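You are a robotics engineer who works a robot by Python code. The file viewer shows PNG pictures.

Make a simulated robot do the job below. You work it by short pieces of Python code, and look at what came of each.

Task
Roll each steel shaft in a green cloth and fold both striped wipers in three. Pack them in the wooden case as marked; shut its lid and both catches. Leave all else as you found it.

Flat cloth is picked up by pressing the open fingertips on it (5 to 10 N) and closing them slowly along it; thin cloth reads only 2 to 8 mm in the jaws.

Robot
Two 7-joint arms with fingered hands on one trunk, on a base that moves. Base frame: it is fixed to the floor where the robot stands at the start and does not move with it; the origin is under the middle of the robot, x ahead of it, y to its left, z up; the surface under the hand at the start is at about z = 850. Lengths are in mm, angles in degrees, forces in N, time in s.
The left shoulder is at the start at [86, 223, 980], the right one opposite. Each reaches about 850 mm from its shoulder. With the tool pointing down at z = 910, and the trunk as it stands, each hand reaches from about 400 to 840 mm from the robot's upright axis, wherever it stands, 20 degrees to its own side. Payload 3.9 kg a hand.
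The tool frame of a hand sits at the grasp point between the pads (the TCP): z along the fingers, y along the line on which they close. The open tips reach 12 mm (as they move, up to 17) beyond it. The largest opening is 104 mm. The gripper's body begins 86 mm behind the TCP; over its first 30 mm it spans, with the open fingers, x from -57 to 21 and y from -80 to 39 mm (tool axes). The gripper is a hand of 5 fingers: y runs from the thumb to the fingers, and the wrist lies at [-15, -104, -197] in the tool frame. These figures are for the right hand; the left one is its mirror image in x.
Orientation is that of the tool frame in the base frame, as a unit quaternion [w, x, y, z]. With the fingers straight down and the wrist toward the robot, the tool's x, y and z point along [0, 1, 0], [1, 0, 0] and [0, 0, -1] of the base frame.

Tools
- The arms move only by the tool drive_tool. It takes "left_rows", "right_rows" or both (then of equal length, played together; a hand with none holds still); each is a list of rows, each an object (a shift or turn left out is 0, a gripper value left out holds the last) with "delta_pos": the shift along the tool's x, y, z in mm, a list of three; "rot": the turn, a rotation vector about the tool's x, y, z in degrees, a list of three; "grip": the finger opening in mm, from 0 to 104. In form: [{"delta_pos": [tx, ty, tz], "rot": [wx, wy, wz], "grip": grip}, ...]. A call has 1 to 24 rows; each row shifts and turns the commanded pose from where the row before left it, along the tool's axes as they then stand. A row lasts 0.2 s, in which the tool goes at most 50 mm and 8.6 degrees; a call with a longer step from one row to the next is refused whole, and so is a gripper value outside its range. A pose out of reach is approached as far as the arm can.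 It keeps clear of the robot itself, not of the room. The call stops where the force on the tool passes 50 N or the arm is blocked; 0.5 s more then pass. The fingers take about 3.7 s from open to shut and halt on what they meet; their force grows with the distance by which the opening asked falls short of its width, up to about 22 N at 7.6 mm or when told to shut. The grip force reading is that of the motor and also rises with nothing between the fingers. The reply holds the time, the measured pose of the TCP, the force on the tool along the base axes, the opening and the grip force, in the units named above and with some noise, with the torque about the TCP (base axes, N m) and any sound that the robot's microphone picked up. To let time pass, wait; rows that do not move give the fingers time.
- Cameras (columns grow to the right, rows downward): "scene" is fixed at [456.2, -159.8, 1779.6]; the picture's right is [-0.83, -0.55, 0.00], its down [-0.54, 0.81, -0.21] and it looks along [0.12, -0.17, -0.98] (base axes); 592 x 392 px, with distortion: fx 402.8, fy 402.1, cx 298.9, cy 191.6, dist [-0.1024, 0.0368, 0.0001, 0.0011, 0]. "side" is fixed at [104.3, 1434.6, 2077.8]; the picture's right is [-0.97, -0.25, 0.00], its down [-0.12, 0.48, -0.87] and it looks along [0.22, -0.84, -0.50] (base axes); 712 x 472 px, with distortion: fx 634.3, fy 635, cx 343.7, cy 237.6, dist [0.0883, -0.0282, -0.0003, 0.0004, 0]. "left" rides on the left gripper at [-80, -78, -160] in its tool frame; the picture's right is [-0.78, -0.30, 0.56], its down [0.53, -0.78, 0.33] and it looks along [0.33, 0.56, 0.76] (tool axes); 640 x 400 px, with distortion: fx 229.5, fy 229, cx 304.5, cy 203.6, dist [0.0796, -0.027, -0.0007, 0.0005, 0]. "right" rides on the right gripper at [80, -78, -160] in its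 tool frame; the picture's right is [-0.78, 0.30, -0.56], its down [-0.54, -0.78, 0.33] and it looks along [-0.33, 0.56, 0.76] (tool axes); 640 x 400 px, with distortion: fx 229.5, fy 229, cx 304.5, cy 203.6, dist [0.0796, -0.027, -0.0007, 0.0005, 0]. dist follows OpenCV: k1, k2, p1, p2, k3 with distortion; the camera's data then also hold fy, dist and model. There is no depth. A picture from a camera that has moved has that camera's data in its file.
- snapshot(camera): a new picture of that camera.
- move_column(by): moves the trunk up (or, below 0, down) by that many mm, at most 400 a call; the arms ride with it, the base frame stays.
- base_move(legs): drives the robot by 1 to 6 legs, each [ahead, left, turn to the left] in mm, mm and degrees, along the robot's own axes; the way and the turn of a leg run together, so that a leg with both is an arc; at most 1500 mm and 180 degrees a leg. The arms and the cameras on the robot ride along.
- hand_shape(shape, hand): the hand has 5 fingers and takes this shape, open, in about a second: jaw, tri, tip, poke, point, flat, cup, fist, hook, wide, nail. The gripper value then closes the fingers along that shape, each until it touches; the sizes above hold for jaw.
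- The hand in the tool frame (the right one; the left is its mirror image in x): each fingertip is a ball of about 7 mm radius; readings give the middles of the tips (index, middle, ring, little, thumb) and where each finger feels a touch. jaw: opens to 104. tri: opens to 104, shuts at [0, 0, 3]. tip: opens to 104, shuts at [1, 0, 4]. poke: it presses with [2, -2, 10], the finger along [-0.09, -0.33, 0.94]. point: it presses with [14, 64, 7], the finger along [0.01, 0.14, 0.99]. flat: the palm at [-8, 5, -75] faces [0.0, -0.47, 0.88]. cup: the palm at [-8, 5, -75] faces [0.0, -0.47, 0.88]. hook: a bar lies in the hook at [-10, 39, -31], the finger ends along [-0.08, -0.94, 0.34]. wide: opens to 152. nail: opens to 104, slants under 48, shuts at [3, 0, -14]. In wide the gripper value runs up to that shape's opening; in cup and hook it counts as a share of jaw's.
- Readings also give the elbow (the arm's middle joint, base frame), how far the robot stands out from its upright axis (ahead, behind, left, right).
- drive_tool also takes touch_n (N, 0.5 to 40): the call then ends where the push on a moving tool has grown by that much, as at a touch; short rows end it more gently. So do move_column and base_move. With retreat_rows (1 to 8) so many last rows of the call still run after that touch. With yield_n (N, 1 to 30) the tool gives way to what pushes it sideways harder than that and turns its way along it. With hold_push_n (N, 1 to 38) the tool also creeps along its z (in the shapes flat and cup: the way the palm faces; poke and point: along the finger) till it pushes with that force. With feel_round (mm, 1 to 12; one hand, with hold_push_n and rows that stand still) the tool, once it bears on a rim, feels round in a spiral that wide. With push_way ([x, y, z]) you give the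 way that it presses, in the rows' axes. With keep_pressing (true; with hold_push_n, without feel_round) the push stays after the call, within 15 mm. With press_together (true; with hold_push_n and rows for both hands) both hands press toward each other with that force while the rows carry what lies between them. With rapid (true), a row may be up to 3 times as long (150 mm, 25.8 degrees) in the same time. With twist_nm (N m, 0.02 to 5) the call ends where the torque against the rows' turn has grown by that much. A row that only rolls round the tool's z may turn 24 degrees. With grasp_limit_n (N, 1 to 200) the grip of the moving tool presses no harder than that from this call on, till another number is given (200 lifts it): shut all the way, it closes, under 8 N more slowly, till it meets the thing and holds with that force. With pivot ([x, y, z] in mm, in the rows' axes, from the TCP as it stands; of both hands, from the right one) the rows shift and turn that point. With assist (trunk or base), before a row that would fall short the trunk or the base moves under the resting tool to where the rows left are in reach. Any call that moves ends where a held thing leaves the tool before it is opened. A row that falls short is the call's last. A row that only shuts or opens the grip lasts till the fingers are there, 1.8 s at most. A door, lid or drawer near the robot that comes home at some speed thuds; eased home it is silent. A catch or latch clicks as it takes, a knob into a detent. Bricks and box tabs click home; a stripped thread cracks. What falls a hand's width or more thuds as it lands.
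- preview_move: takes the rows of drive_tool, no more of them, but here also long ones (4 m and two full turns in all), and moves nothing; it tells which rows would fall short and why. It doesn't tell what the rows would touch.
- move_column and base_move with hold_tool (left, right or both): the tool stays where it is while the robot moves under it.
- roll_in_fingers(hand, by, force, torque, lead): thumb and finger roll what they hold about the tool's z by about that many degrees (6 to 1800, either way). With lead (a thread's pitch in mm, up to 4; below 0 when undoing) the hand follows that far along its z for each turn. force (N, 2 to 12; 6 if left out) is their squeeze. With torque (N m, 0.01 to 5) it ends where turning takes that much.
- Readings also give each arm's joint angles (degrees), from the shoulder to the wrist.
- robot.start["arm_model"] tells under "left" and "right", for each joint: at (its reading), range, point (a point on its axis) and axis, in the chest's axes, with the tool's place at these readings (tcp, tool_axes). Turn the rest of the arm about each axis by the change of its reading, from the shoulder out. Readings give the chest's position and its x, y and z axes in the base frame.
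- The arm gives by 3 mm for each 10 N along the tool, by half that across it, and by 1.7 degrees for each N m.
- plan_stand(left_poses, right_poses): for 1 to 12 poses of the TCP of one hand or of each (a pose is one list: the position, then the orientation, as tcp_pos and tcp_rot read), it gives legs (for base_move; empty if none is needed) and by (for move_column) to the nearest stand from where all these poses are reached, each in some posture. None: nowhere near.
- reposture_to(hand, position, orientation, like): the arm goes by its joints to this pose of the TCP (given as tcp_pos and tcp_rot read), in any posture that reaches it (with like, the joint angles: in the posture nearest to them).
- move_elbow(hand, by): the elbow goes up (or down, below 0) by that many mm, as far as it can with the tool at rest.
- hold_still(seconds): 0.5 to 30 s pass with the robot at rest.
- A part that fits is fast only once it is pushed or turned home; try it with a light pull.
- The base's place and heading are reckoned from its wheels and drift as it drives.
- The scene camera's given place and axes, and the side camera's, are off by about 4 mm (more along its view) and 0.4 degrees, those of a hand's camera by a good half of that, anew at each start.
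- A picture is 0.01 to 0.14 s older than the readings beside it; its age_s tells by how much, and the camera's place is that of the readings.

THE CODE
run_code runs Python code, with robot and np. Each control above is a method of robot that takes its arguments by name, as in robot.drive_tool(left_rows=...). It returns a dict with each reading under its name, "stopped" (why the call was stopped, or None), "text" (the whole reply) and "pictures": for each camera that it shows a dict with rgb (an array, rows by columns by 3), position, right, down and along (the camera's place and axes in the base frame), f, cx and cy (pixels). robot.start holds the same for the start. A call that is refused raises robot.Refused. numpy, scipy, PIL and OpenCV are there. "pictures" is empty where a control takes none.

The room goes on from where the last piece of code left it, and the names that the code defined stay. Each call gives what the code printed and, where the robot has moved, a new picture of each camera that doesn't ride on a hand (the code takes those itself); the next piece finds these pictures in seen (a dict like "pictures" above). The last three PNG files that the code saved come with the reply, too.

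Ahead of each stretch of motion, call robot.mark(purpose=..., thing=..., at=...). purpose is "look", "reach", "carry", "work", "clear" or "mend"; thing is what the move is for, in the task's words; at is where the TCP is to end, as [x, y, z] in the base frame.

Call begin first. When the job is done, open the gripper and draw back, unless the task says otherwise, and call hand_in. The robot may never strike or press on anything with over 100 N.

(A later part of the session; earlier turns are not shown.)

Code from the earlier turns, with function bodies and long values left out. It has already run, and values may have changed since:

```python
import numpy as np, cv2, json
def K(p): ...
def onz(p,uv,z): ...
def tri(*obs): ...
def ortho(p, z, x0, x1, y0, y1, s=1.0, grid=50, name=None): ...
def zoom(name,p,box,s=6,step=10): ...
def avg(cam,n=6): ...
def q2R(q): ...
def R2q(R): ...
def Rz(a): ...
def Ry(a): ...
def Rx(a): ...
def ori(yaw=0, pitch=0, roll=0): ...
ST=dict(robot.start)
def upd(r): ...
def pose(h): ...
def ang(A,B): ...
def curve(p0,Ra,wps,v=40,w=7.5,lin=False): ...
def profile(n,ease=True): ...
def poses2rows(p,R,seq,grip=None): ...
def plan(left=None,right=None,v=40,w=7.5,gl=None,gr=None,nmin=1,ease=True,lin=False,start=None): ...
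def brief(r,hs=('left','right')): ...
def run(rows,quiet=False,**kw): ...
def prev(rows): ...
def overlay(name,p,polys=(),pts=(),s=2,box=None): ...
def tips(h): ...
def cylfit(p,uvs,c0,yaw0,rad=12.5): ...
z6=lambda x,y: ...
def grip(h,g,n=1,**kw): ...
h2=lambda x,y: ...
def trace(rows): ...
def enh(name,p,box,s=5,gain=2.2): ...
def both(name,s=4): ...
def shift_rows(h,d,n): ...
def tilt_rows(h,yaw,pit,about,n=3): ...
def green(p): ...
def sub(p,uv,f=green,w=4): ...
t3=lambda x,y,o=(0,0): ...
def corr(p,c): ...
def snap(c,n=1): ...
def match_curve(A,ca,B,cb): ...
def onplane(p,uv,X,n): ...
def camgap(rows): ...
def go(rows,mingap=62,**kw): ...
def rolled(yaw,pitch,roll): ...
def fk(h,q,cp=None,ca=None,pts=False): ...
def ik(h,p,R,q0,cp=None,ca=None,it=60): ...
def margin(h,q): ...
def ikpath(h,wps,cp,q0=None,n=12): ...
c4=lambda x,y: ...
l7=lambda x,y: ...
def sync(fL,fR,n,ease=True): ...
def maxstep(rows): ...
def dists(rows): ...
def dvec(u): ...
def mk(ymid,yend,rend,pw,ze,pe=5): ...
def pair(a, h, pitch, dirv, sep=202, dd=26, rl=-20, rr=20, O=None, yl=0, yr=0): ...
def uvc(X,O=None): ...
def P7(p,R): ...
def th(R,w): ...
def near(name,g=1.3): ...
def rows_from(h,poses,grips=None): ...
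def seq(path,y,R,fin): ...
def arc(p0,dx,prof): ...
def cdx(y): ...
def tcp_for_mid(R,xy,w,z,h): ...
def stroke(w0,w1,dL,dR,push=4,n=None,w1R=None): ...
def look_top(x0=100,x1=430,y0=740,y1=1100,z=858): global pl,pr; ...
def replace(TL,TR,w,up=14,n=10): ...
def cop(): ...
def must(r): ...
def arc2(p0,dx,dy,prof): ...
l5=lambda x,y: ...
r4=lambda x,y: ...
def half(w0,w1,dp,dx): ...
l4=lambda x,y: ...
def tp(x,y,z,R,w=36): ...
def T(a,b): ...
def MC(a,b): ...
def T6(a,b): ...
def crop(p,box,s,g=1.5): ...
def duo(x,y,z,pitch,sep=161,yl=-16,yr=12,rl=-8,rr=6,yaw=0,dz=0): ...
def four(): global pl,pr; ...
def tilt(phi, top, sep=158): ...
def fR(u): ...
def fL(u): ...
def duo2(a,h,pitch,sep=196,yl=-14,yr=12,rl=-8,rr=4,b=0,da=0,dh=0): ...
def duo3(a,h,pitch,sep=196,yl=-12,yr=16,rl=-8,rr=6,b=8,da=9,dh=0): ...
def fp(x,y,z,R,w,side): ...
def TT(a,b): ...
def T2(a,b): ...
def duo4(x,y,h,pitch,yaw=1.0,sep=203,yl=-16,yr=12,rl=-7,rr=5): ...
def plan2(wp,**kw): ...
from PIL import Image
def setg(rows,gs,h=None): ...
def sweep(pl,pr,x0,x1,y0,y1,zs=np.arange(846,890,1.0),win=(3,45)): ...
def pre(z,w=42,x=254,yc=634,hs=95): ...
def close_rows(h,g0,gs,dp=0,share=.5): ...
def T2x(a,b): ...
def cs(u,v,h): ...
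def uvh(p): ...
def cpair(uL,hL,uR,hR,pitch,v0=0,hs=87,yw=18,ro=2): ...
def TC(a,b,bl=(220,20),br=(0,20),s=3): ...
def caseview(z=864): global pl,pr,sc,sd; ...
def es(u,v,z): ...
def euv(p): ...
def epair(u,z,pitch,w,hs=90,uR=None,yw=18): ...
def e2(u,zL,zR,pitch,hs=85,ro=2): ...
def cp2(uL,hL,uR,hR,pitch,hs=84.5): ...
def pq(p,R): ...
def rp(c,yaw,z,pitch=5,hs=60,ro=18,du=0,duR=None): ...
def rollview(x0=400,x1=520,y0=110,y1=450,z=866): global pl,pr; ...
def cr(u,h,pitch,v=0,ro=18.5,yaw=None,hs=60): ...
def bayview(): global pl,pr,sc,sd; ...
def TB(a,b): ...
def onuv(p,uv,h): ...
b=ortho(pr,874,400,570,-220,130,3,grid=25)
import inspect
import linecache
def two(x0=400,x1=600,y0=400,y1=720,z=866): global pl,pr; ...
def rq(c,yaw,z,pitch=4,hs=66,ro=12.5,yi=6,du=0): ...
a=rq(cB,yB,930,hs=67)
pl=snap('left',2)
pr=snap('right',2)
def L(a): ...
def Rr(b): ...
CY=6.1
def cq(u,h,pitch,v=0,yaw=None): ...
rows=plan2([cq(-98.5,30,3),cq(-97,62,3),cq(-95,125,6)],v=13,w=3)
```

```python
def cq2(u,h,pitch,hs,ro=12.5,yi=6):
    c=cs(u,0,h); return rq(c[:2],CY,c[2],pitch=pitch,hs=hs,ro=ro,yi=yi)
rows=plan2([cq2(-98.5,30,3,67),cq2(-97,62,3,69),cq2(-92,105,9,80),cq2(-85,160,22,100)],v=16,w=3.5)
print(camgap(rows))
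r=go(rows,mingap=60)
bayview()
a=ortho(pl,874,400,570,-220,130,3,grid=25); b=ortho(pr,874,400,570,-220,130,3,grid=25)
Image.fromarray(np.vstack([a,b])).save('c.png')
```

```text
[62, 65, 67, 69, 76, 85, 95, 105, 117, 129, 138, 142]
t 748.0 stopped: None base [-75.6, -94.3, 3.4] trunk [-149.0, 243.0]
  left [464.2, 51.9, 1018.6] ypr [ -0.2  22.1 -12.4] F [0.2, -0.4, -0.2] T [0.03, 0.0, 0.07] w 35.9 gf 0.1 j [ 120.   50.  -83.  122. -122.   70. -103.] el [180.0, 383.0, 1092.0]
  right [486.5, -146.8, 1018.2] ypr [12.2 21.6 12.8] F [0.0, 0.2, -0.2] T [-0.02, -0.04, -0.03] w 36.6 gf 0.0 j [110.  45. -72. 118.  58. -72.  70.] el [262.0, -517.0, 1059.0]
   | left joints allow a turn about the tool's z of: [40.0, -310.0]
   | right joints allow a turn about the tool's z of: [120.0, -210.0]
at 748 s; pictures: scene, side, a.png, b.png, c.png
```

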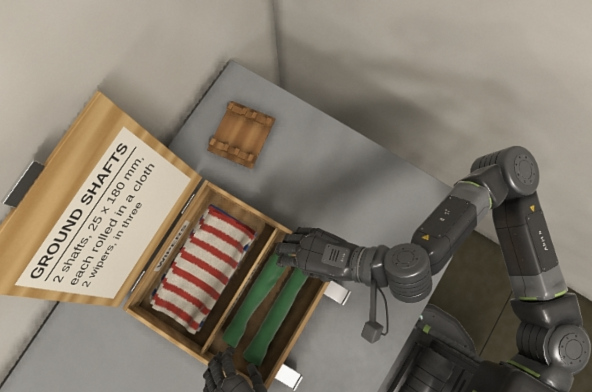

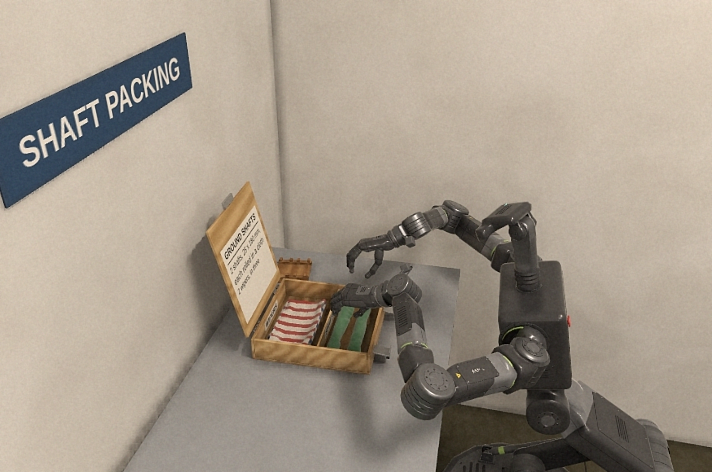

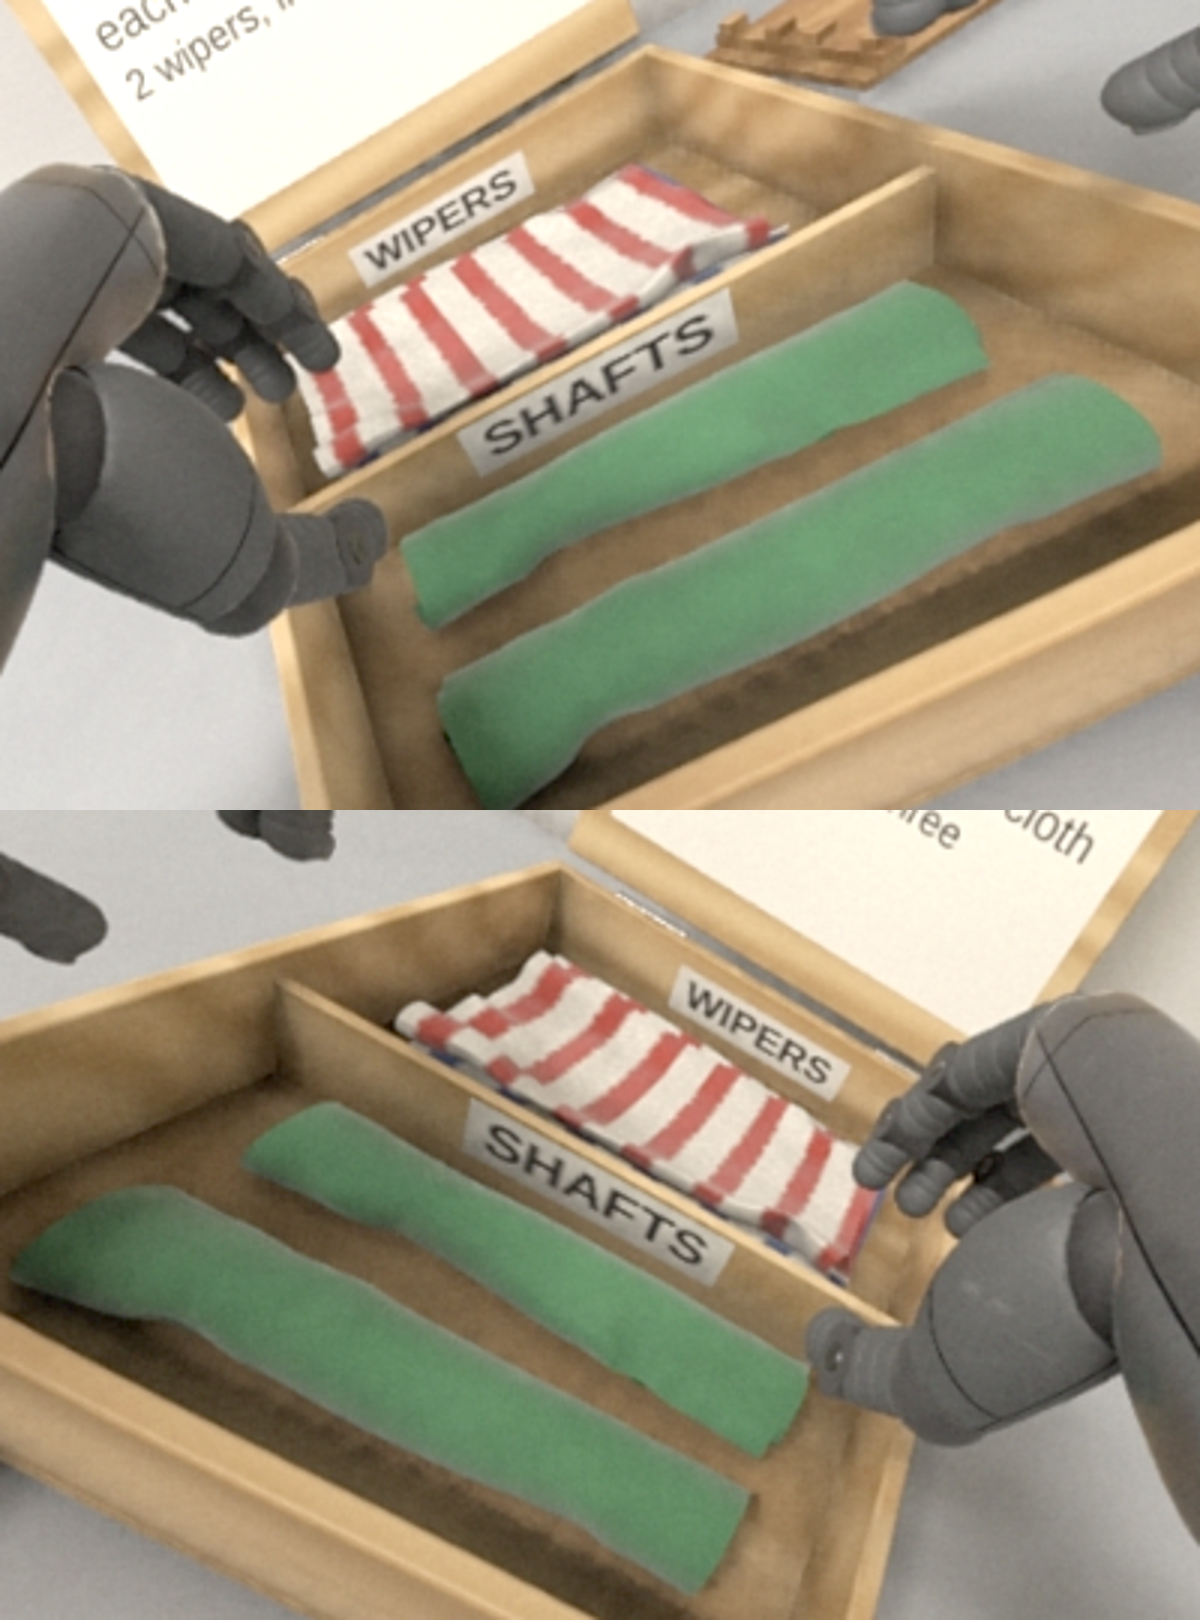

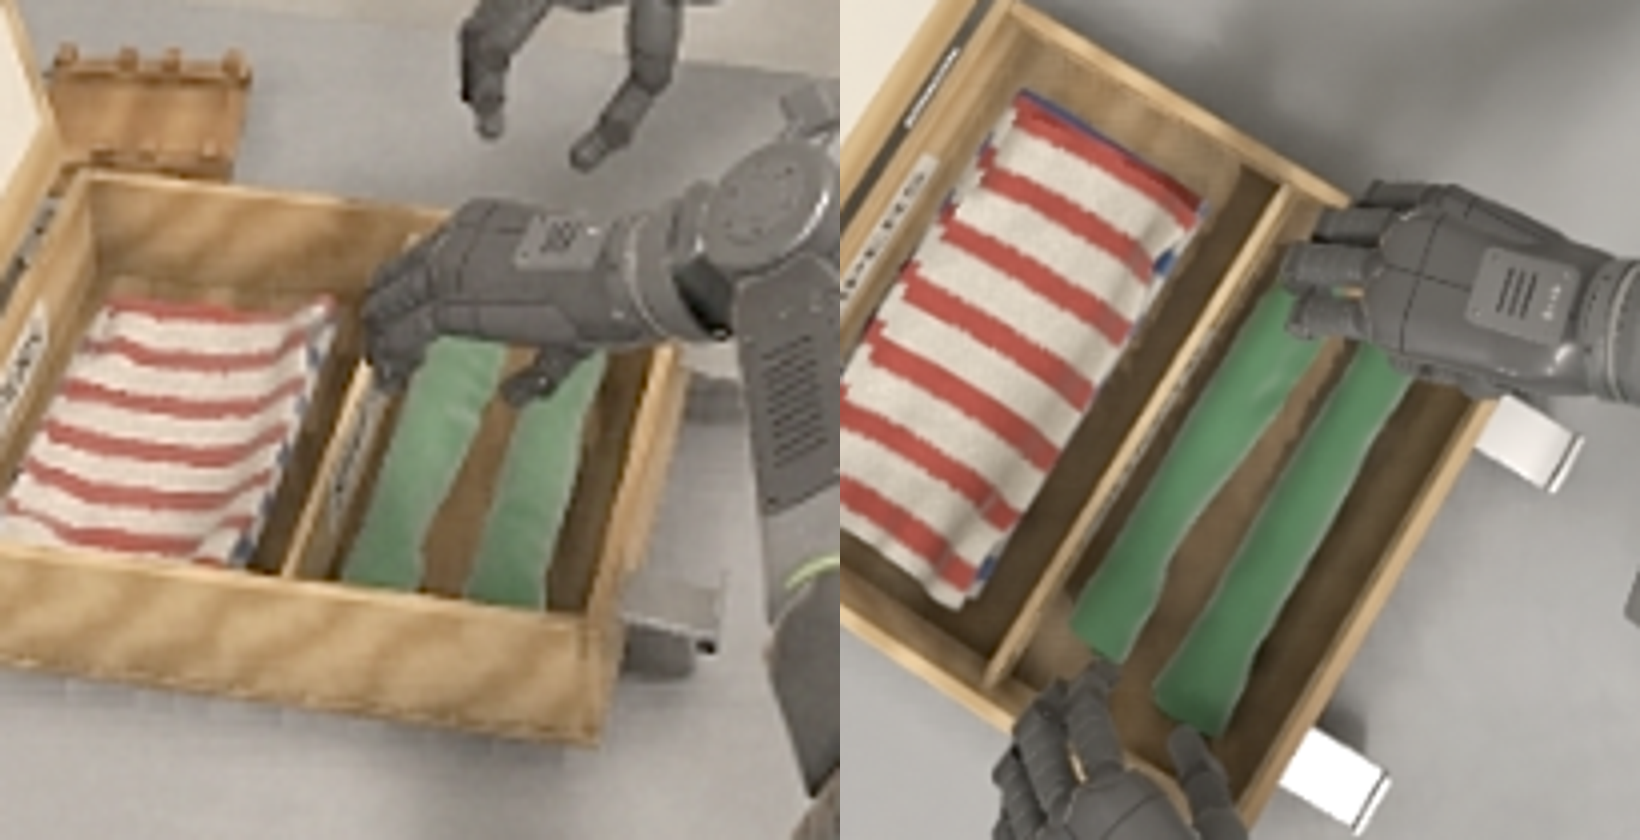

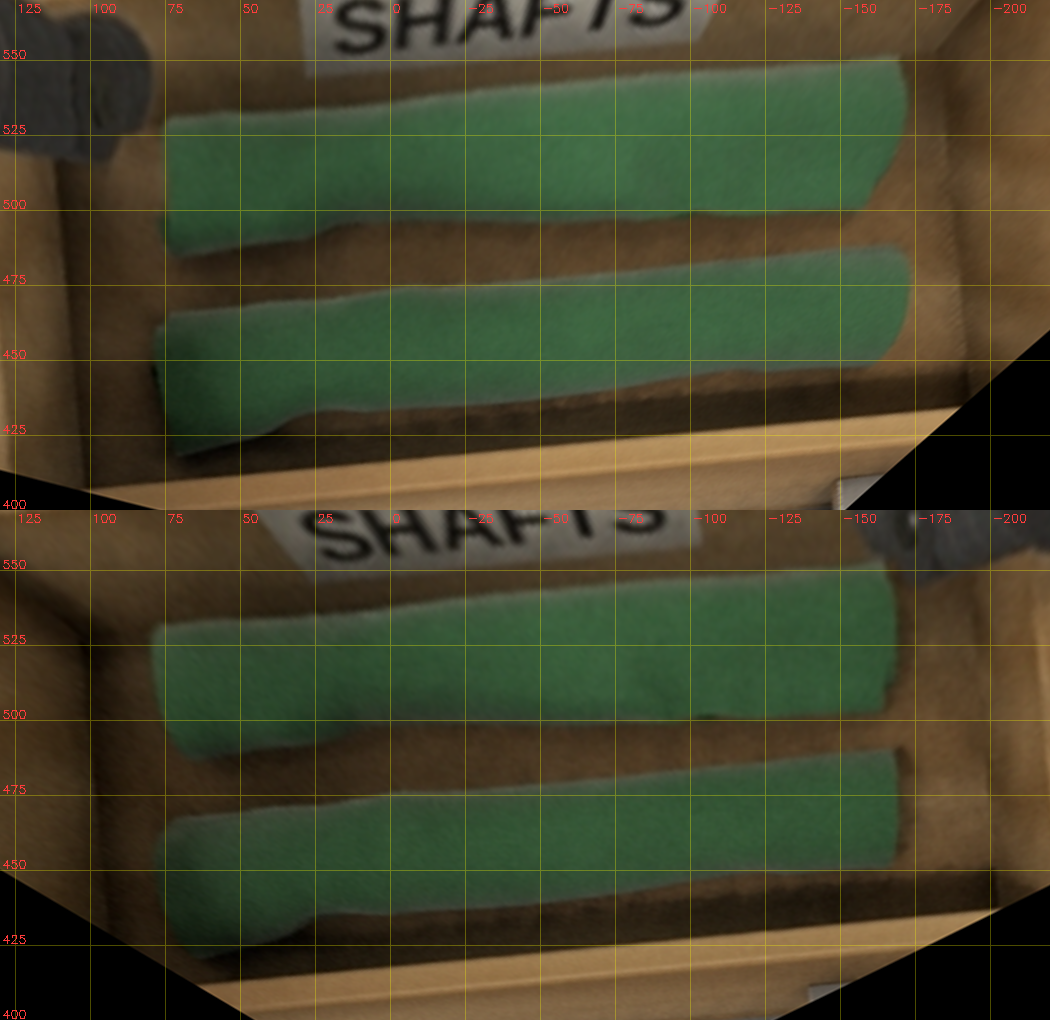

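```python
pl=snap('left',4); pr=snap('right',4); sd=snap('side',6); sc=snap('scene',6)
PL1,PR1,SD1,SC1=pl,pr,sd,sc
Image.fromarray(crop(pl,(0,0,640,400),2.4,1.0)).save('a.png'); Image.fromarray(crop(pr,(0,0,640,400),2.4,1.0)).save('b.png')
Image.fromarray(np.hstack([crop(sd,(190,170,290,270),8,1.1),crop(sc,(0,135,100,235),8,1.1)])).save('c.png')
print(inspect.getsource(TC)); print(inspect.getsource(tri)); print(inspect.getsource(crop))
```

```text
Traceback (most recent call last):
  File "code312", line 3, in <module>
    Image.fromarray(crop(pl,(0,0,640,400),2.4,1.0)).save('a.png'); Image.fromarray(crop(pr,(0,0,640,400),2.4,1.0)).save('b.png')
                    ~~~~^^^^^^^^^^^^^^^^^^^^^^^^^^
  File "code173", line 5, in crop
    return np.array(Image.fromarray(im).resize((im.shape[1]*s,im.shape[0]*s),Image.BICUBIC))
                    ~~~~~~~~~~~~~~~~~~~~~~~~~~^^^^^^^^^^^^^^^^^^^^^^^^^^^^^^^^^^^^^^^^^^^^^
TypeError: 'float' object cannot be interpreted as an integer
at 748 s; pictures: none, as the robot has not moved
```

```python
Image.fromarray(crop(pl,(0,0,640,400),2,1.0)).save('a.png'); Image.fromarray(crop(pr,(0,0,640,400),2,1.0)).save('b.png')
Image.fromarray(np.hstack([crop(sd,(190,170,290,270),8,1.1),crop(sc,(0,135,100,235),8,1.1)])).save('c.png')
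```

```text
at 748 s; pictures: a.png, b.png, c.png
```

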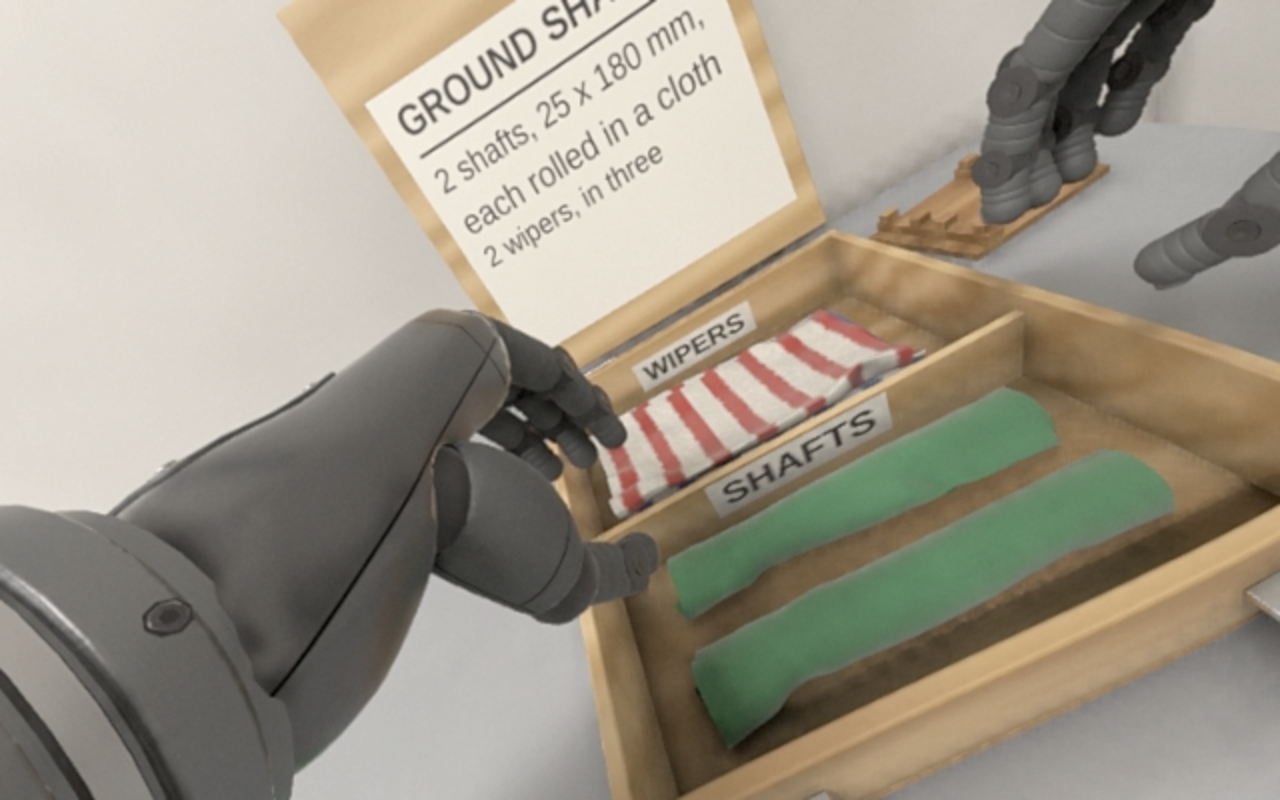

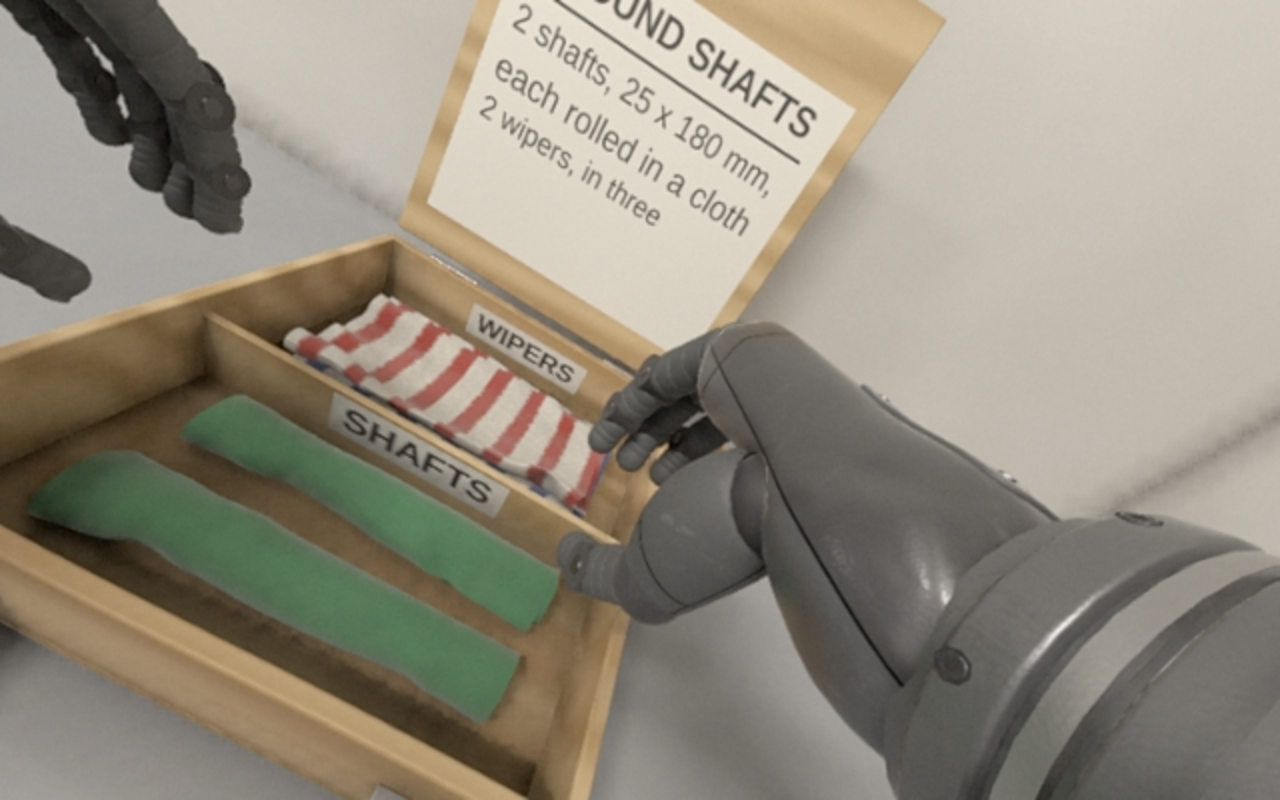

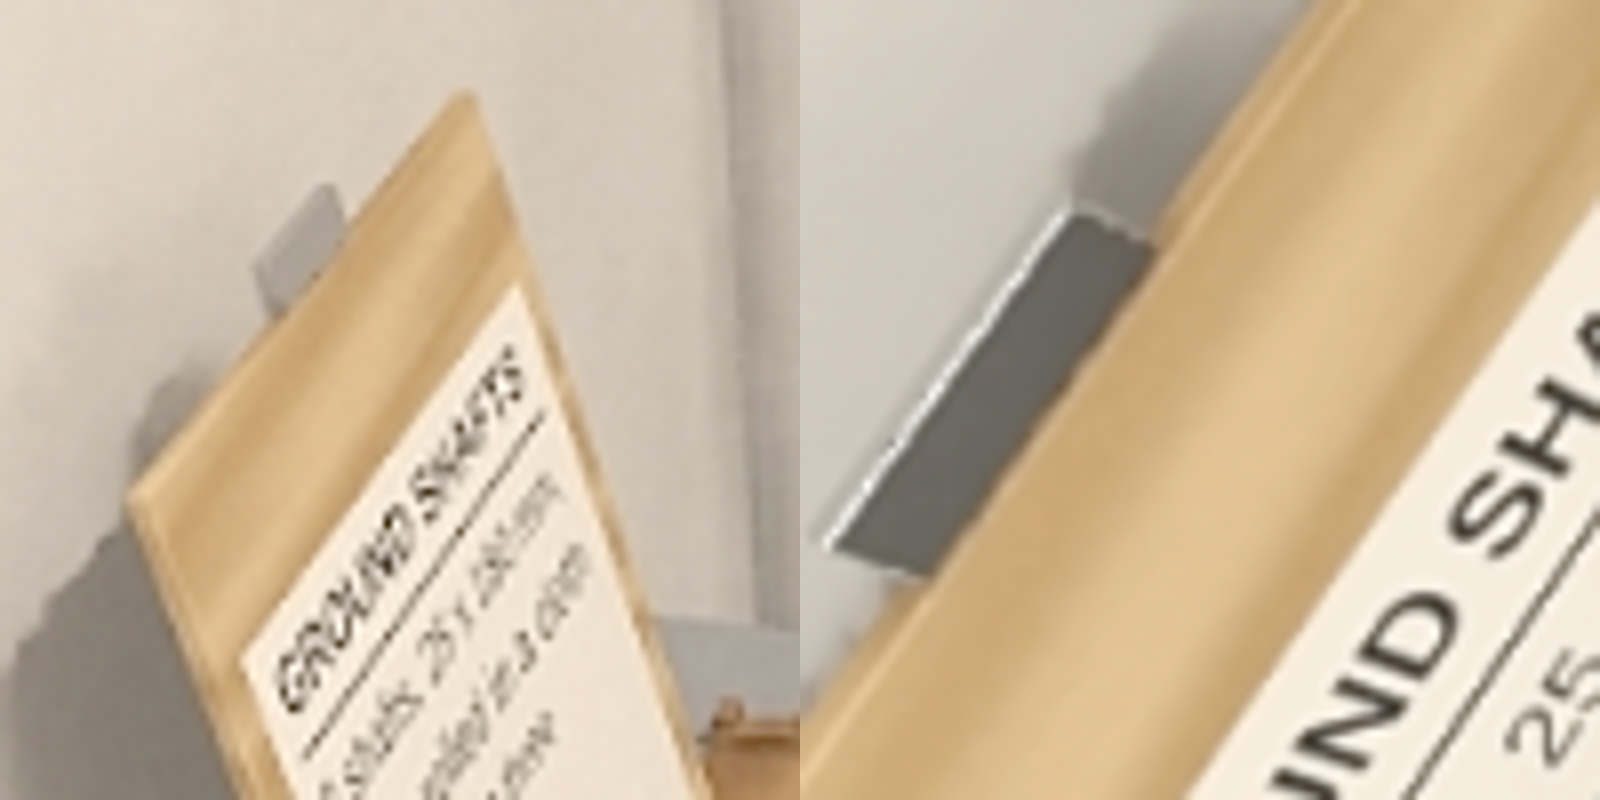

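```python
Image.fromarray(crop(sd,(195,170,410,385),6,1.1)).save('a.png'); Image.fromarray(crop(sc,(0,80,360,392),4,1.1)).save('b.png')
```

```text
at 748 s; pictures: a.png, b.png
```

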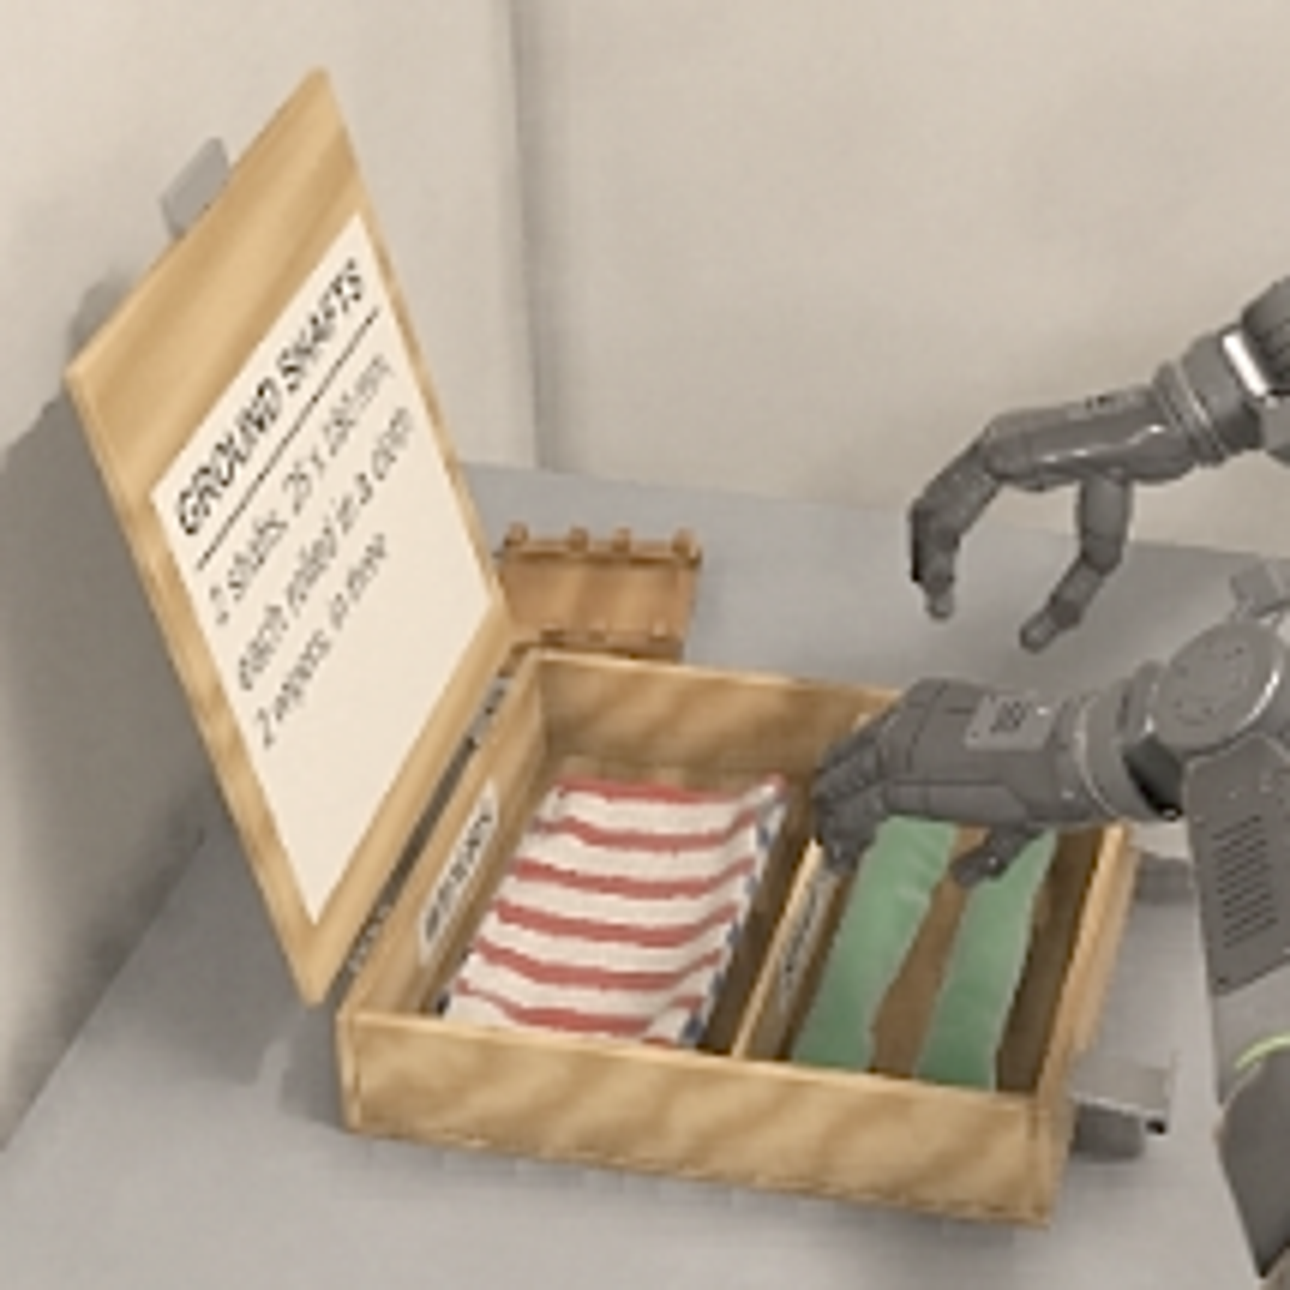

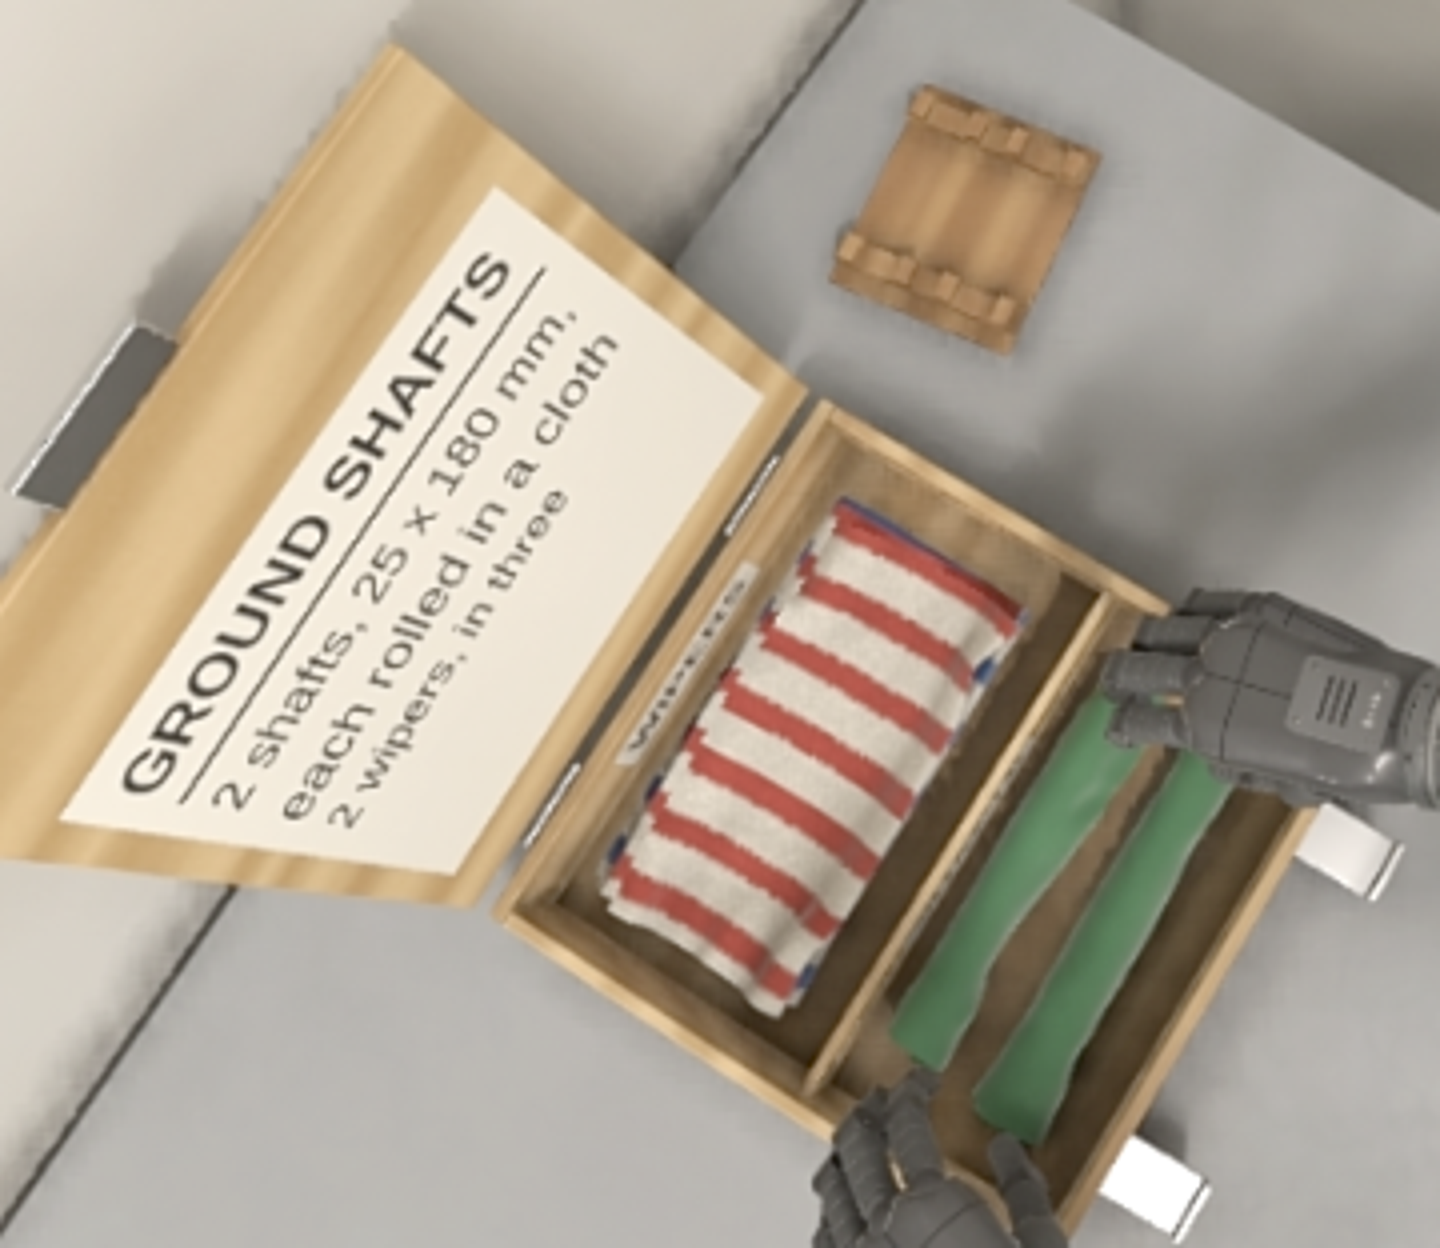

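```python
def S_(a): return (195+(a[0]+.5)/6-.5,170+(a[1]+.5)/6-.5)
def K_(b): return ((b[0]+.5)/4-.5,80+(b[1]+.5)/4-.5)
def TF(a,b): return tri((SD1,S_(a)),(SC1,K_(b)))
F_={'lab TR':TF((358,213),(496,187)),'lab TL':TF((151,494),(61,821)),'lab BR':TF((494,606),(763,397)),'lab BL':TF((314,922),(455,875)),
 'lid TR':TF((325,69),(401,47)),'lid BL':TF((317,1004),(473,908)),'lid BR':TF((517,637),(808,391)),
 'rim BR':TF((533,648),(824,396)),'rim BL':TF((336,1014),(494,917)),
 'tab R':TF((220,138),(137,324)),'tab L':TF((162,203),(15,492)),'tab Lroot':TF((177,238),(62,509)),'tab Rroot':TF((231,169),(180,343)),
 'hingeL a':TF((353,972),(526,846)),'hingeR b':TF((506,680),(779,457)),
 'catchL tipL':TF((1163,1128),(1178,1240)),'catchL rootL':TF((1072,1100),(1100,1189)),'catchL tipR top':TF((1176,1050),(1209,1186))}
for k,v in F_.items(): print(k,v)
def H_(a): return ((a[0]+.5)/2-.5,(a[1]+.5)/2-.5)
def TH(a,b): X,e=tri((PL1,H_(a)),(PR1,H_(b))); return uvh(X),e
print('lab BR',TH((797,199),(700,350)))
print('WIP TL',TH((633,368),(476,304)),'TR',TH((747,301),(587,371)))
print('SH TR',TH((885,393),(510,490)),'TL',TH((705,490),(331,392)))
print('rule R',TH((660,-2),(801,163)))
print('mm,',TH((704,25),(765,196)),'cloth h',TH((721,72),(744,235)),'three e',TH((660,155),(657,218)),'2',TH((492,258),(488,108)))
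print('div R top',TH((1018,312),(615,541)),'wiper corner',TH((926,352),(585,512)),TH((617,515),(286,345)))
for nm,p in(('L',PL1),('R',PR1)):
    print(nm,'rim corner',[uvh(onz(p,H_(a),921)) for a in ([(833,230)] if nm=='L' else [(392,235)])])
```

```text
lab TR (array([ 817.4, -200.2, 1185.4]), array([1.9, 1.9]))
lab TL (array([ 801.7,   90.1, 1187.5]), array([1.4, 1.4]))
lab BR (array([ 759. , -203.4,  951.8]), array([3.5, 3.5]))
lab BL (array([743.8,  86.7, 955.1]), array([1.9, 1.9]))
lid TR (array([ 837.4, -217.7, 1257.3]), array([2.6, 2.6]))
lid BL (array([737.3, 104.9, 920.9]), array([1.8, 1.8]))
lid BR (array([ 752.7, -221.6,  920.6]), array([2.4, 2.4]))
rim BR (array([ 745.6, -224.9,  912.6]), array([3., 3.]))
rim BL (array([727.6, 103.8, 915.6]), array([0.9, 0.9]))
tab R (array([ 836. ,  -87.3, 1278.6]), array([1.6, 1.6]))
tab L (array([ 835.4,  -19.1, 1276.7]), array([1.1, 1.1]))
tab Lroot (array([ 830. ,  -19.4, 1259. ]), array([1.2, 1.2]))
tab Rroot (array([ 831.8,  -88.3, 1261.6]), array([0.9, 0.9]))
hingeL a (array([736. ,  65.4, 910.4]), array([2.3, 2.3]))
hingeR b (array([ 745. , -182.6,  918.6]), array([2., 2.]))
catchL tipL (array([334.3,  42.4, 878.1]), array([0.2, 0.2]))
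catchL rootL (array([381.3,  41.6, 884.5]), array([2.6, 2.6]))
catchL tipR top (array([336.9,   6.5, 896. ]), array([1.6, 1.6]))
lab BR (array([ 218.7, -155.9,  105.3]), array([9.9, 9.9]))
WIP TL (array([187.5,  63.8,  44.5]), array([0.8, 0.8])) TR (array([182.8, -67.3,  46.2]), array([0.7, 0.7]))
SH TR (array([ -5.9, -65.5,  44.8]), array([1.1, 1.1])) TL (array([-7.5, 67.1, 47.2]), array([0.4, 0.4]))
rule R (array([ 394.9, -154.9,  289.8]), array([0.6, 0.6]))
mm, (array([ 239.5, -125.3,  257.9]), array([0.3, 0.3])) cloth h (array([ 243. , -129.7,  222.5]), array([0.9, 0.9])) three e (array([229.9, -52.4, 197. ]), array([1.7, 1.7])) 2 (array([238.3, 126.9, 197.1]), array([0.2, 0.2]))
div R top (array([ -16.7, -142.8,   63.5]), array([1.2, 1.2])) wiper corner (array([  34.1, -125. ,   19.1]), array([1.9, 1.9])) (array([ 42.9, 138.4,  14.9]), array([1., 1.]))
L rim corner [array([ 186.5, -166.3,   62. ])]
R rim corner [array([190.7, 161.9,  62. ])]
at 748 s; pictures: none, as the robot has not moved
```

```python
O_=np.array([736.6,-60.5,914.])
def uf(X): return np.round(Rz(-3.1)@(np.array(X,float)-O_)+[189,0,62],1)
for b in [(3,1225),(120,1050),(230,890),(700,222),(780,110),(855,5)]:
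    X=onz(SC1,K_(b),843); print('table back',np.round(X,1),uf(X))
for a in [(5,1145),(100,995),(200,835)]:
    X=onz(SD1,S_(a),845); print('side',np.round(X,1),uf(X))
for k,v in F_.items(): print(k,uf(v[0]))
Image.fromarray(crop(SD1,(0,0,356,236),4,1.0)).save('a.png')
print(robot.start['arm_model']['right']); print(ST.get('chest position'),[k for k in ST if 'chest' in k]); print(ST['text'])
```

```text
table back [885.4 429.8 843. ] [364.1 481.6  -9. ]
table back [889.9 314.9 843. ] [362.4 366.6  -9. ]
table back [892.4 206.  843. ] [358.9 257.6  -9. ]
table back [ 903.9 -276.3  843. ] [ 344.4 -224.6   -9. ]
table back [ 907.1 -363.7  843. ] [ 342.8 -312.    -9. ]
table back [ 910.6 -448.3  843. ] [ 341.7 -396.6   -9. ]
side [881.9 155.2 845. ] [345.7 207.5  -7. ]
side [886.7  38.4 845. ] [344.2  90.6  -7. ]
side [ 893.1 -101.3  845. ] [343.1 -49.2  -7. ]
lab TR [ 262.1 -143.9  333.4]
lab TL [262.1 146.9 335.5]
lab BR [ 203.6 -143.9   99.8]
lab BL [204.1 146.6 103.1]
lid TR [ 281.2 -162.4  405.3]
lid BL [198.6 165.1  68.9]
lid BR [ 196.4 -161.7   68.6]
rim BR [ 189.1 -164.6   60.6]
rim BL [188.9 164.5  63.6]
tab R [286.8 -32.1 426.6]
tab L [289.9  36.  424.7]
tab Lroot [284.5  36.  407. ]
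tab Rroot [282.6 -32.9 409.6]
hingeL a [195.2 125.7  58.4]
hingeR b [ 190.8 -122.4   66.6]
catchL tipL [-207.1  124.5   26.1]
catchL rootL [-160.3  121.2   32.5]
catchL tipR top [-206.5   88.5   44. ]
{'at': [150.61, 76.16, -70.26, 108.71, 101.45, -115.44, 35.47], 'range': [[-66.0, 170.0], [-23.0, 147.0], [-147.0, 147.0], [2.0, 144.0], [-164.0, 164.0], [-115.0, 115.0], [-172.0, 172.0]], 'point': [[37.9, -151.8, 0.5], [37.9, -221.3, 0.6], [49.3, -316.7, 21.3], [79.1, -534.8, 88.8], [92.7, -500.8, 180.6], [114.7, -392.6, 354.0], [158.4, -392.8, 320.6]], 'axis': [[-0.0005, -1.0, 0.0017], [0.8722, -0.0013, -0.4891], [0.1166, -0.9707, 0.2103], [-0.9814, -0.08, 0.1745], [0.1071, 0.5261, 0.8436], [0.351, -0.8139, 0.463], [0.794, -0.0033, -0.6079]], 'slides': [False, False, False, False, False, False, False], 'tcp': [268.3, -378.4, 192.0], 'tool_axes': [[0.0021, 1.0, -0.0027], [0.9633, -0.0013, 0.2683], [0.2683, -0.0032, -0.9633]]}
[-42.3, -92.5, 1027.9] ['chest position', 'chest axes']
time: 748.0
left_tcp_pos: [464.2, 51.9, 1018.6]
left_tcp_rot: [0.21, 0.706, 0.674, 0.059]
left_contact_force: [0.2, -0.4, -0.2]
left_ft_torque: [0.03, 0.0, 0.07]
left_width: 35.9
left_grip_force: 0.1
left_shape: jaw
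left_fingertips: [[-5.6, 24.7, 4.8], [11.1, 25.1, 3.5], [28.0, 26.0, 0.4], [42.4, 27.2, -12.4], [-0.7, -26.9, 3.5]]
left_joint angles: [119.8, 49.9, -83.2, 121.8, -121.9, 70.1, -102.7]
left_elbow: [180.0, 383.0, 1092.0]
right_tcp_pos: [486.5, -146.8, 1018.2]
right_tcp_rot: [0.032, 0.597, 0.773, 0.214]
right_contact_force: [0.0, 0.2, -0.2]
right_ft_torque: [-0.02, -0.04, -0.03]
right_width: 36.6
right_grip_force: 0.0
right_shape: jaw
right_fingertips: [[6.3, 24.9, 3.6], [-10.9, 24.3, 3.8], [-28.4, 25.4, 0.1], [-43.4, 26.3, -12.4], [0.1, -25.5, 2.6]]
right_joint angles: [109.8, 45.3, -72.1, 117.8, 57.6, -71.8, 69.5]
right_elbow: [262.0, -517.0, 1059.0]
left joints allow a turn about the tool's z of: [40.0, -310.0]
right joints allow a turn about the tool's z of: [120.0, -210.0]
trunk travel left (down, up): [-149.0, 243.0]
robot x, y, heading: [-75.6, -94.3, 3.4]
stands out: [610.0, 430.0, 530.0, 510.0]
chest position: [-42.3, -92.5, 1027.9]
chest axes: [[0.9757, 0.0607, -0.2104], [-0.0621, 0.9981, -0.0001], [0.21, 0.0131, 0.9776]]
at 748 s; pictures: a.png
```

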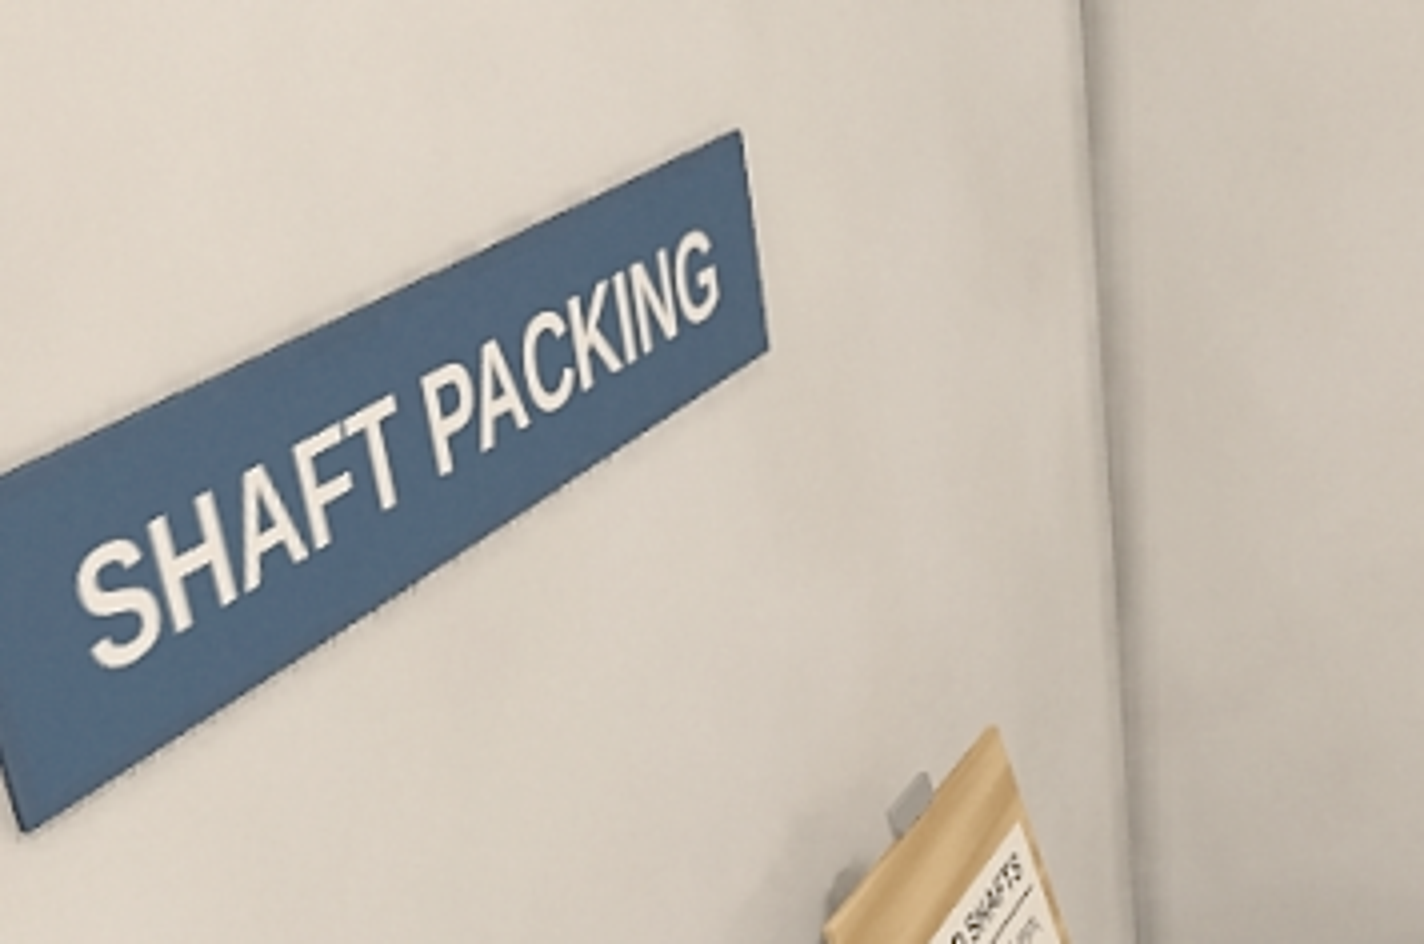

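```python
Image.fromarray(np.hstack([crop(SD1,(400,330,700,472),4,2.2)])).save('a.png')
Image.fromarray(crop(SC1,(360,230,592,392),5,2.5)).save('b.png')
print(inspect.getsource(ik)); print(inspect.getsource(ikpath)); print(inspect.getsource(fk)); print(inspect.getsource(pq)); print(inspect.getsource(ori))
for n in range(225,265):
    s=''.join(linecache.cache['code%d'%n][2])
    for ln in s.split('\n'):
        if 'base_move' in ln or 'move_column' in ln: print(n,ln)
```

```text
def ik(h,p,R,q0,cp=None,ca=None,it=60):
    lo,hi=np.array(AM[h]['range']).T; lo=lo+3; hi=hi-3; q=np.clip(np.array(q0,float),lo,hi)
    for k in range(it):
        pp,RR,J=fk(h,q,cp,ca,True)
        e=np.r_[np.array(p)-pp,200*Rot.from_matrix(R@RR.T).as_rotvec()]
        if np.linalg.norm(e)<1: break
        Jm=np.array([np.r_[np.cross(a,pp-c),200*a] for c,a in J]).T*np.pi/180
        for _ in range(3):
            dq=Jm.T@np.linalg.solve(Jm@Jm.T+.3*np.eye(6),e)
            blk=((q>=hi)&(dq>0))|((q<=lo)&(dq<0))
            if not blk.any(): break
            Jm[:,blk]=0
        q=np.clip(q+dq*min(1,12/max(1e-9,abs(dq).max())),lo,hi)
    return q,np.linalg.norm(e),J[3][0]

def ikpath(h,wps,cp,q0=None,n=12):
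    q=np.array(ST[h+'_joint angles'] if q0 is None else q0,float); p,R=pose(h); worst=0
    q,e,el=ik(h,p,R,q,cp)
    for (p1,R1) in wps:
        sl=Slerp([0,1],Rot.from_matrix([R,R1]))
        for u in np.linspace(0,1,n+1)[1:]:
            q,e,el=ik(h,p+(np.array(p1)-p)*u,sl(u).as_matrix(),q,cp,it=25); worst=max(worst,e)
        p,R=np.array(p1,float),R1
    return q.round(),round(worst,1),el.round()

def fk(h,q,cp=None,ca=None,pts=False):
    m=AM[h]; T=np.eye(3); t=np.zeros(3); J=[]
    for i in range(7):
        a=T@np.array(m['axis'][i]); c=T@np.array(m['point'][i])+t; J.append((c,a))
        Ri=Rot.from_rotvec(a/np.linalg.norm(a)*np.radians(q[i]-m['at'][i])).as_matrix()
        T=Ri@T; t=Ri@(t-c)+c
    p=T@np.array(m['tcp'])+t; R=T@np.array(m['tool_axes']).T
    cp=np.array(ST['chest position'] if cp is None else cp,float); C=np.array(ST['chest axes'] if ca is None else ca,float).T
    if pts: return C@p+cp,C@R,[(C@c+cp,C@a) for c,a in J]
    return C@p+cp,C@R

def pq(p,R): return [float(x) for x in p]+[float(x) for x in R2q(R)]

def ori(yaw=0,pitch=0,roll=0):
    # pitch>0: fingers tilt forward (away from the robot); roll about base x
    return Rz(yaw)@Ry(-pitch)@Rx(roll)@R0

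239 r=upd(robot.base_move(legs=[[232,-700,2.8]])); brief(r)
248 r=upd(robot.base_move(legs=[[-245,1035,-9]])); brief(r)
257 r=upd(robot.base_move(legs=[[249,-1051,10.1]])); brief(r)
at 748 s; pictures: a.png, b.png
```

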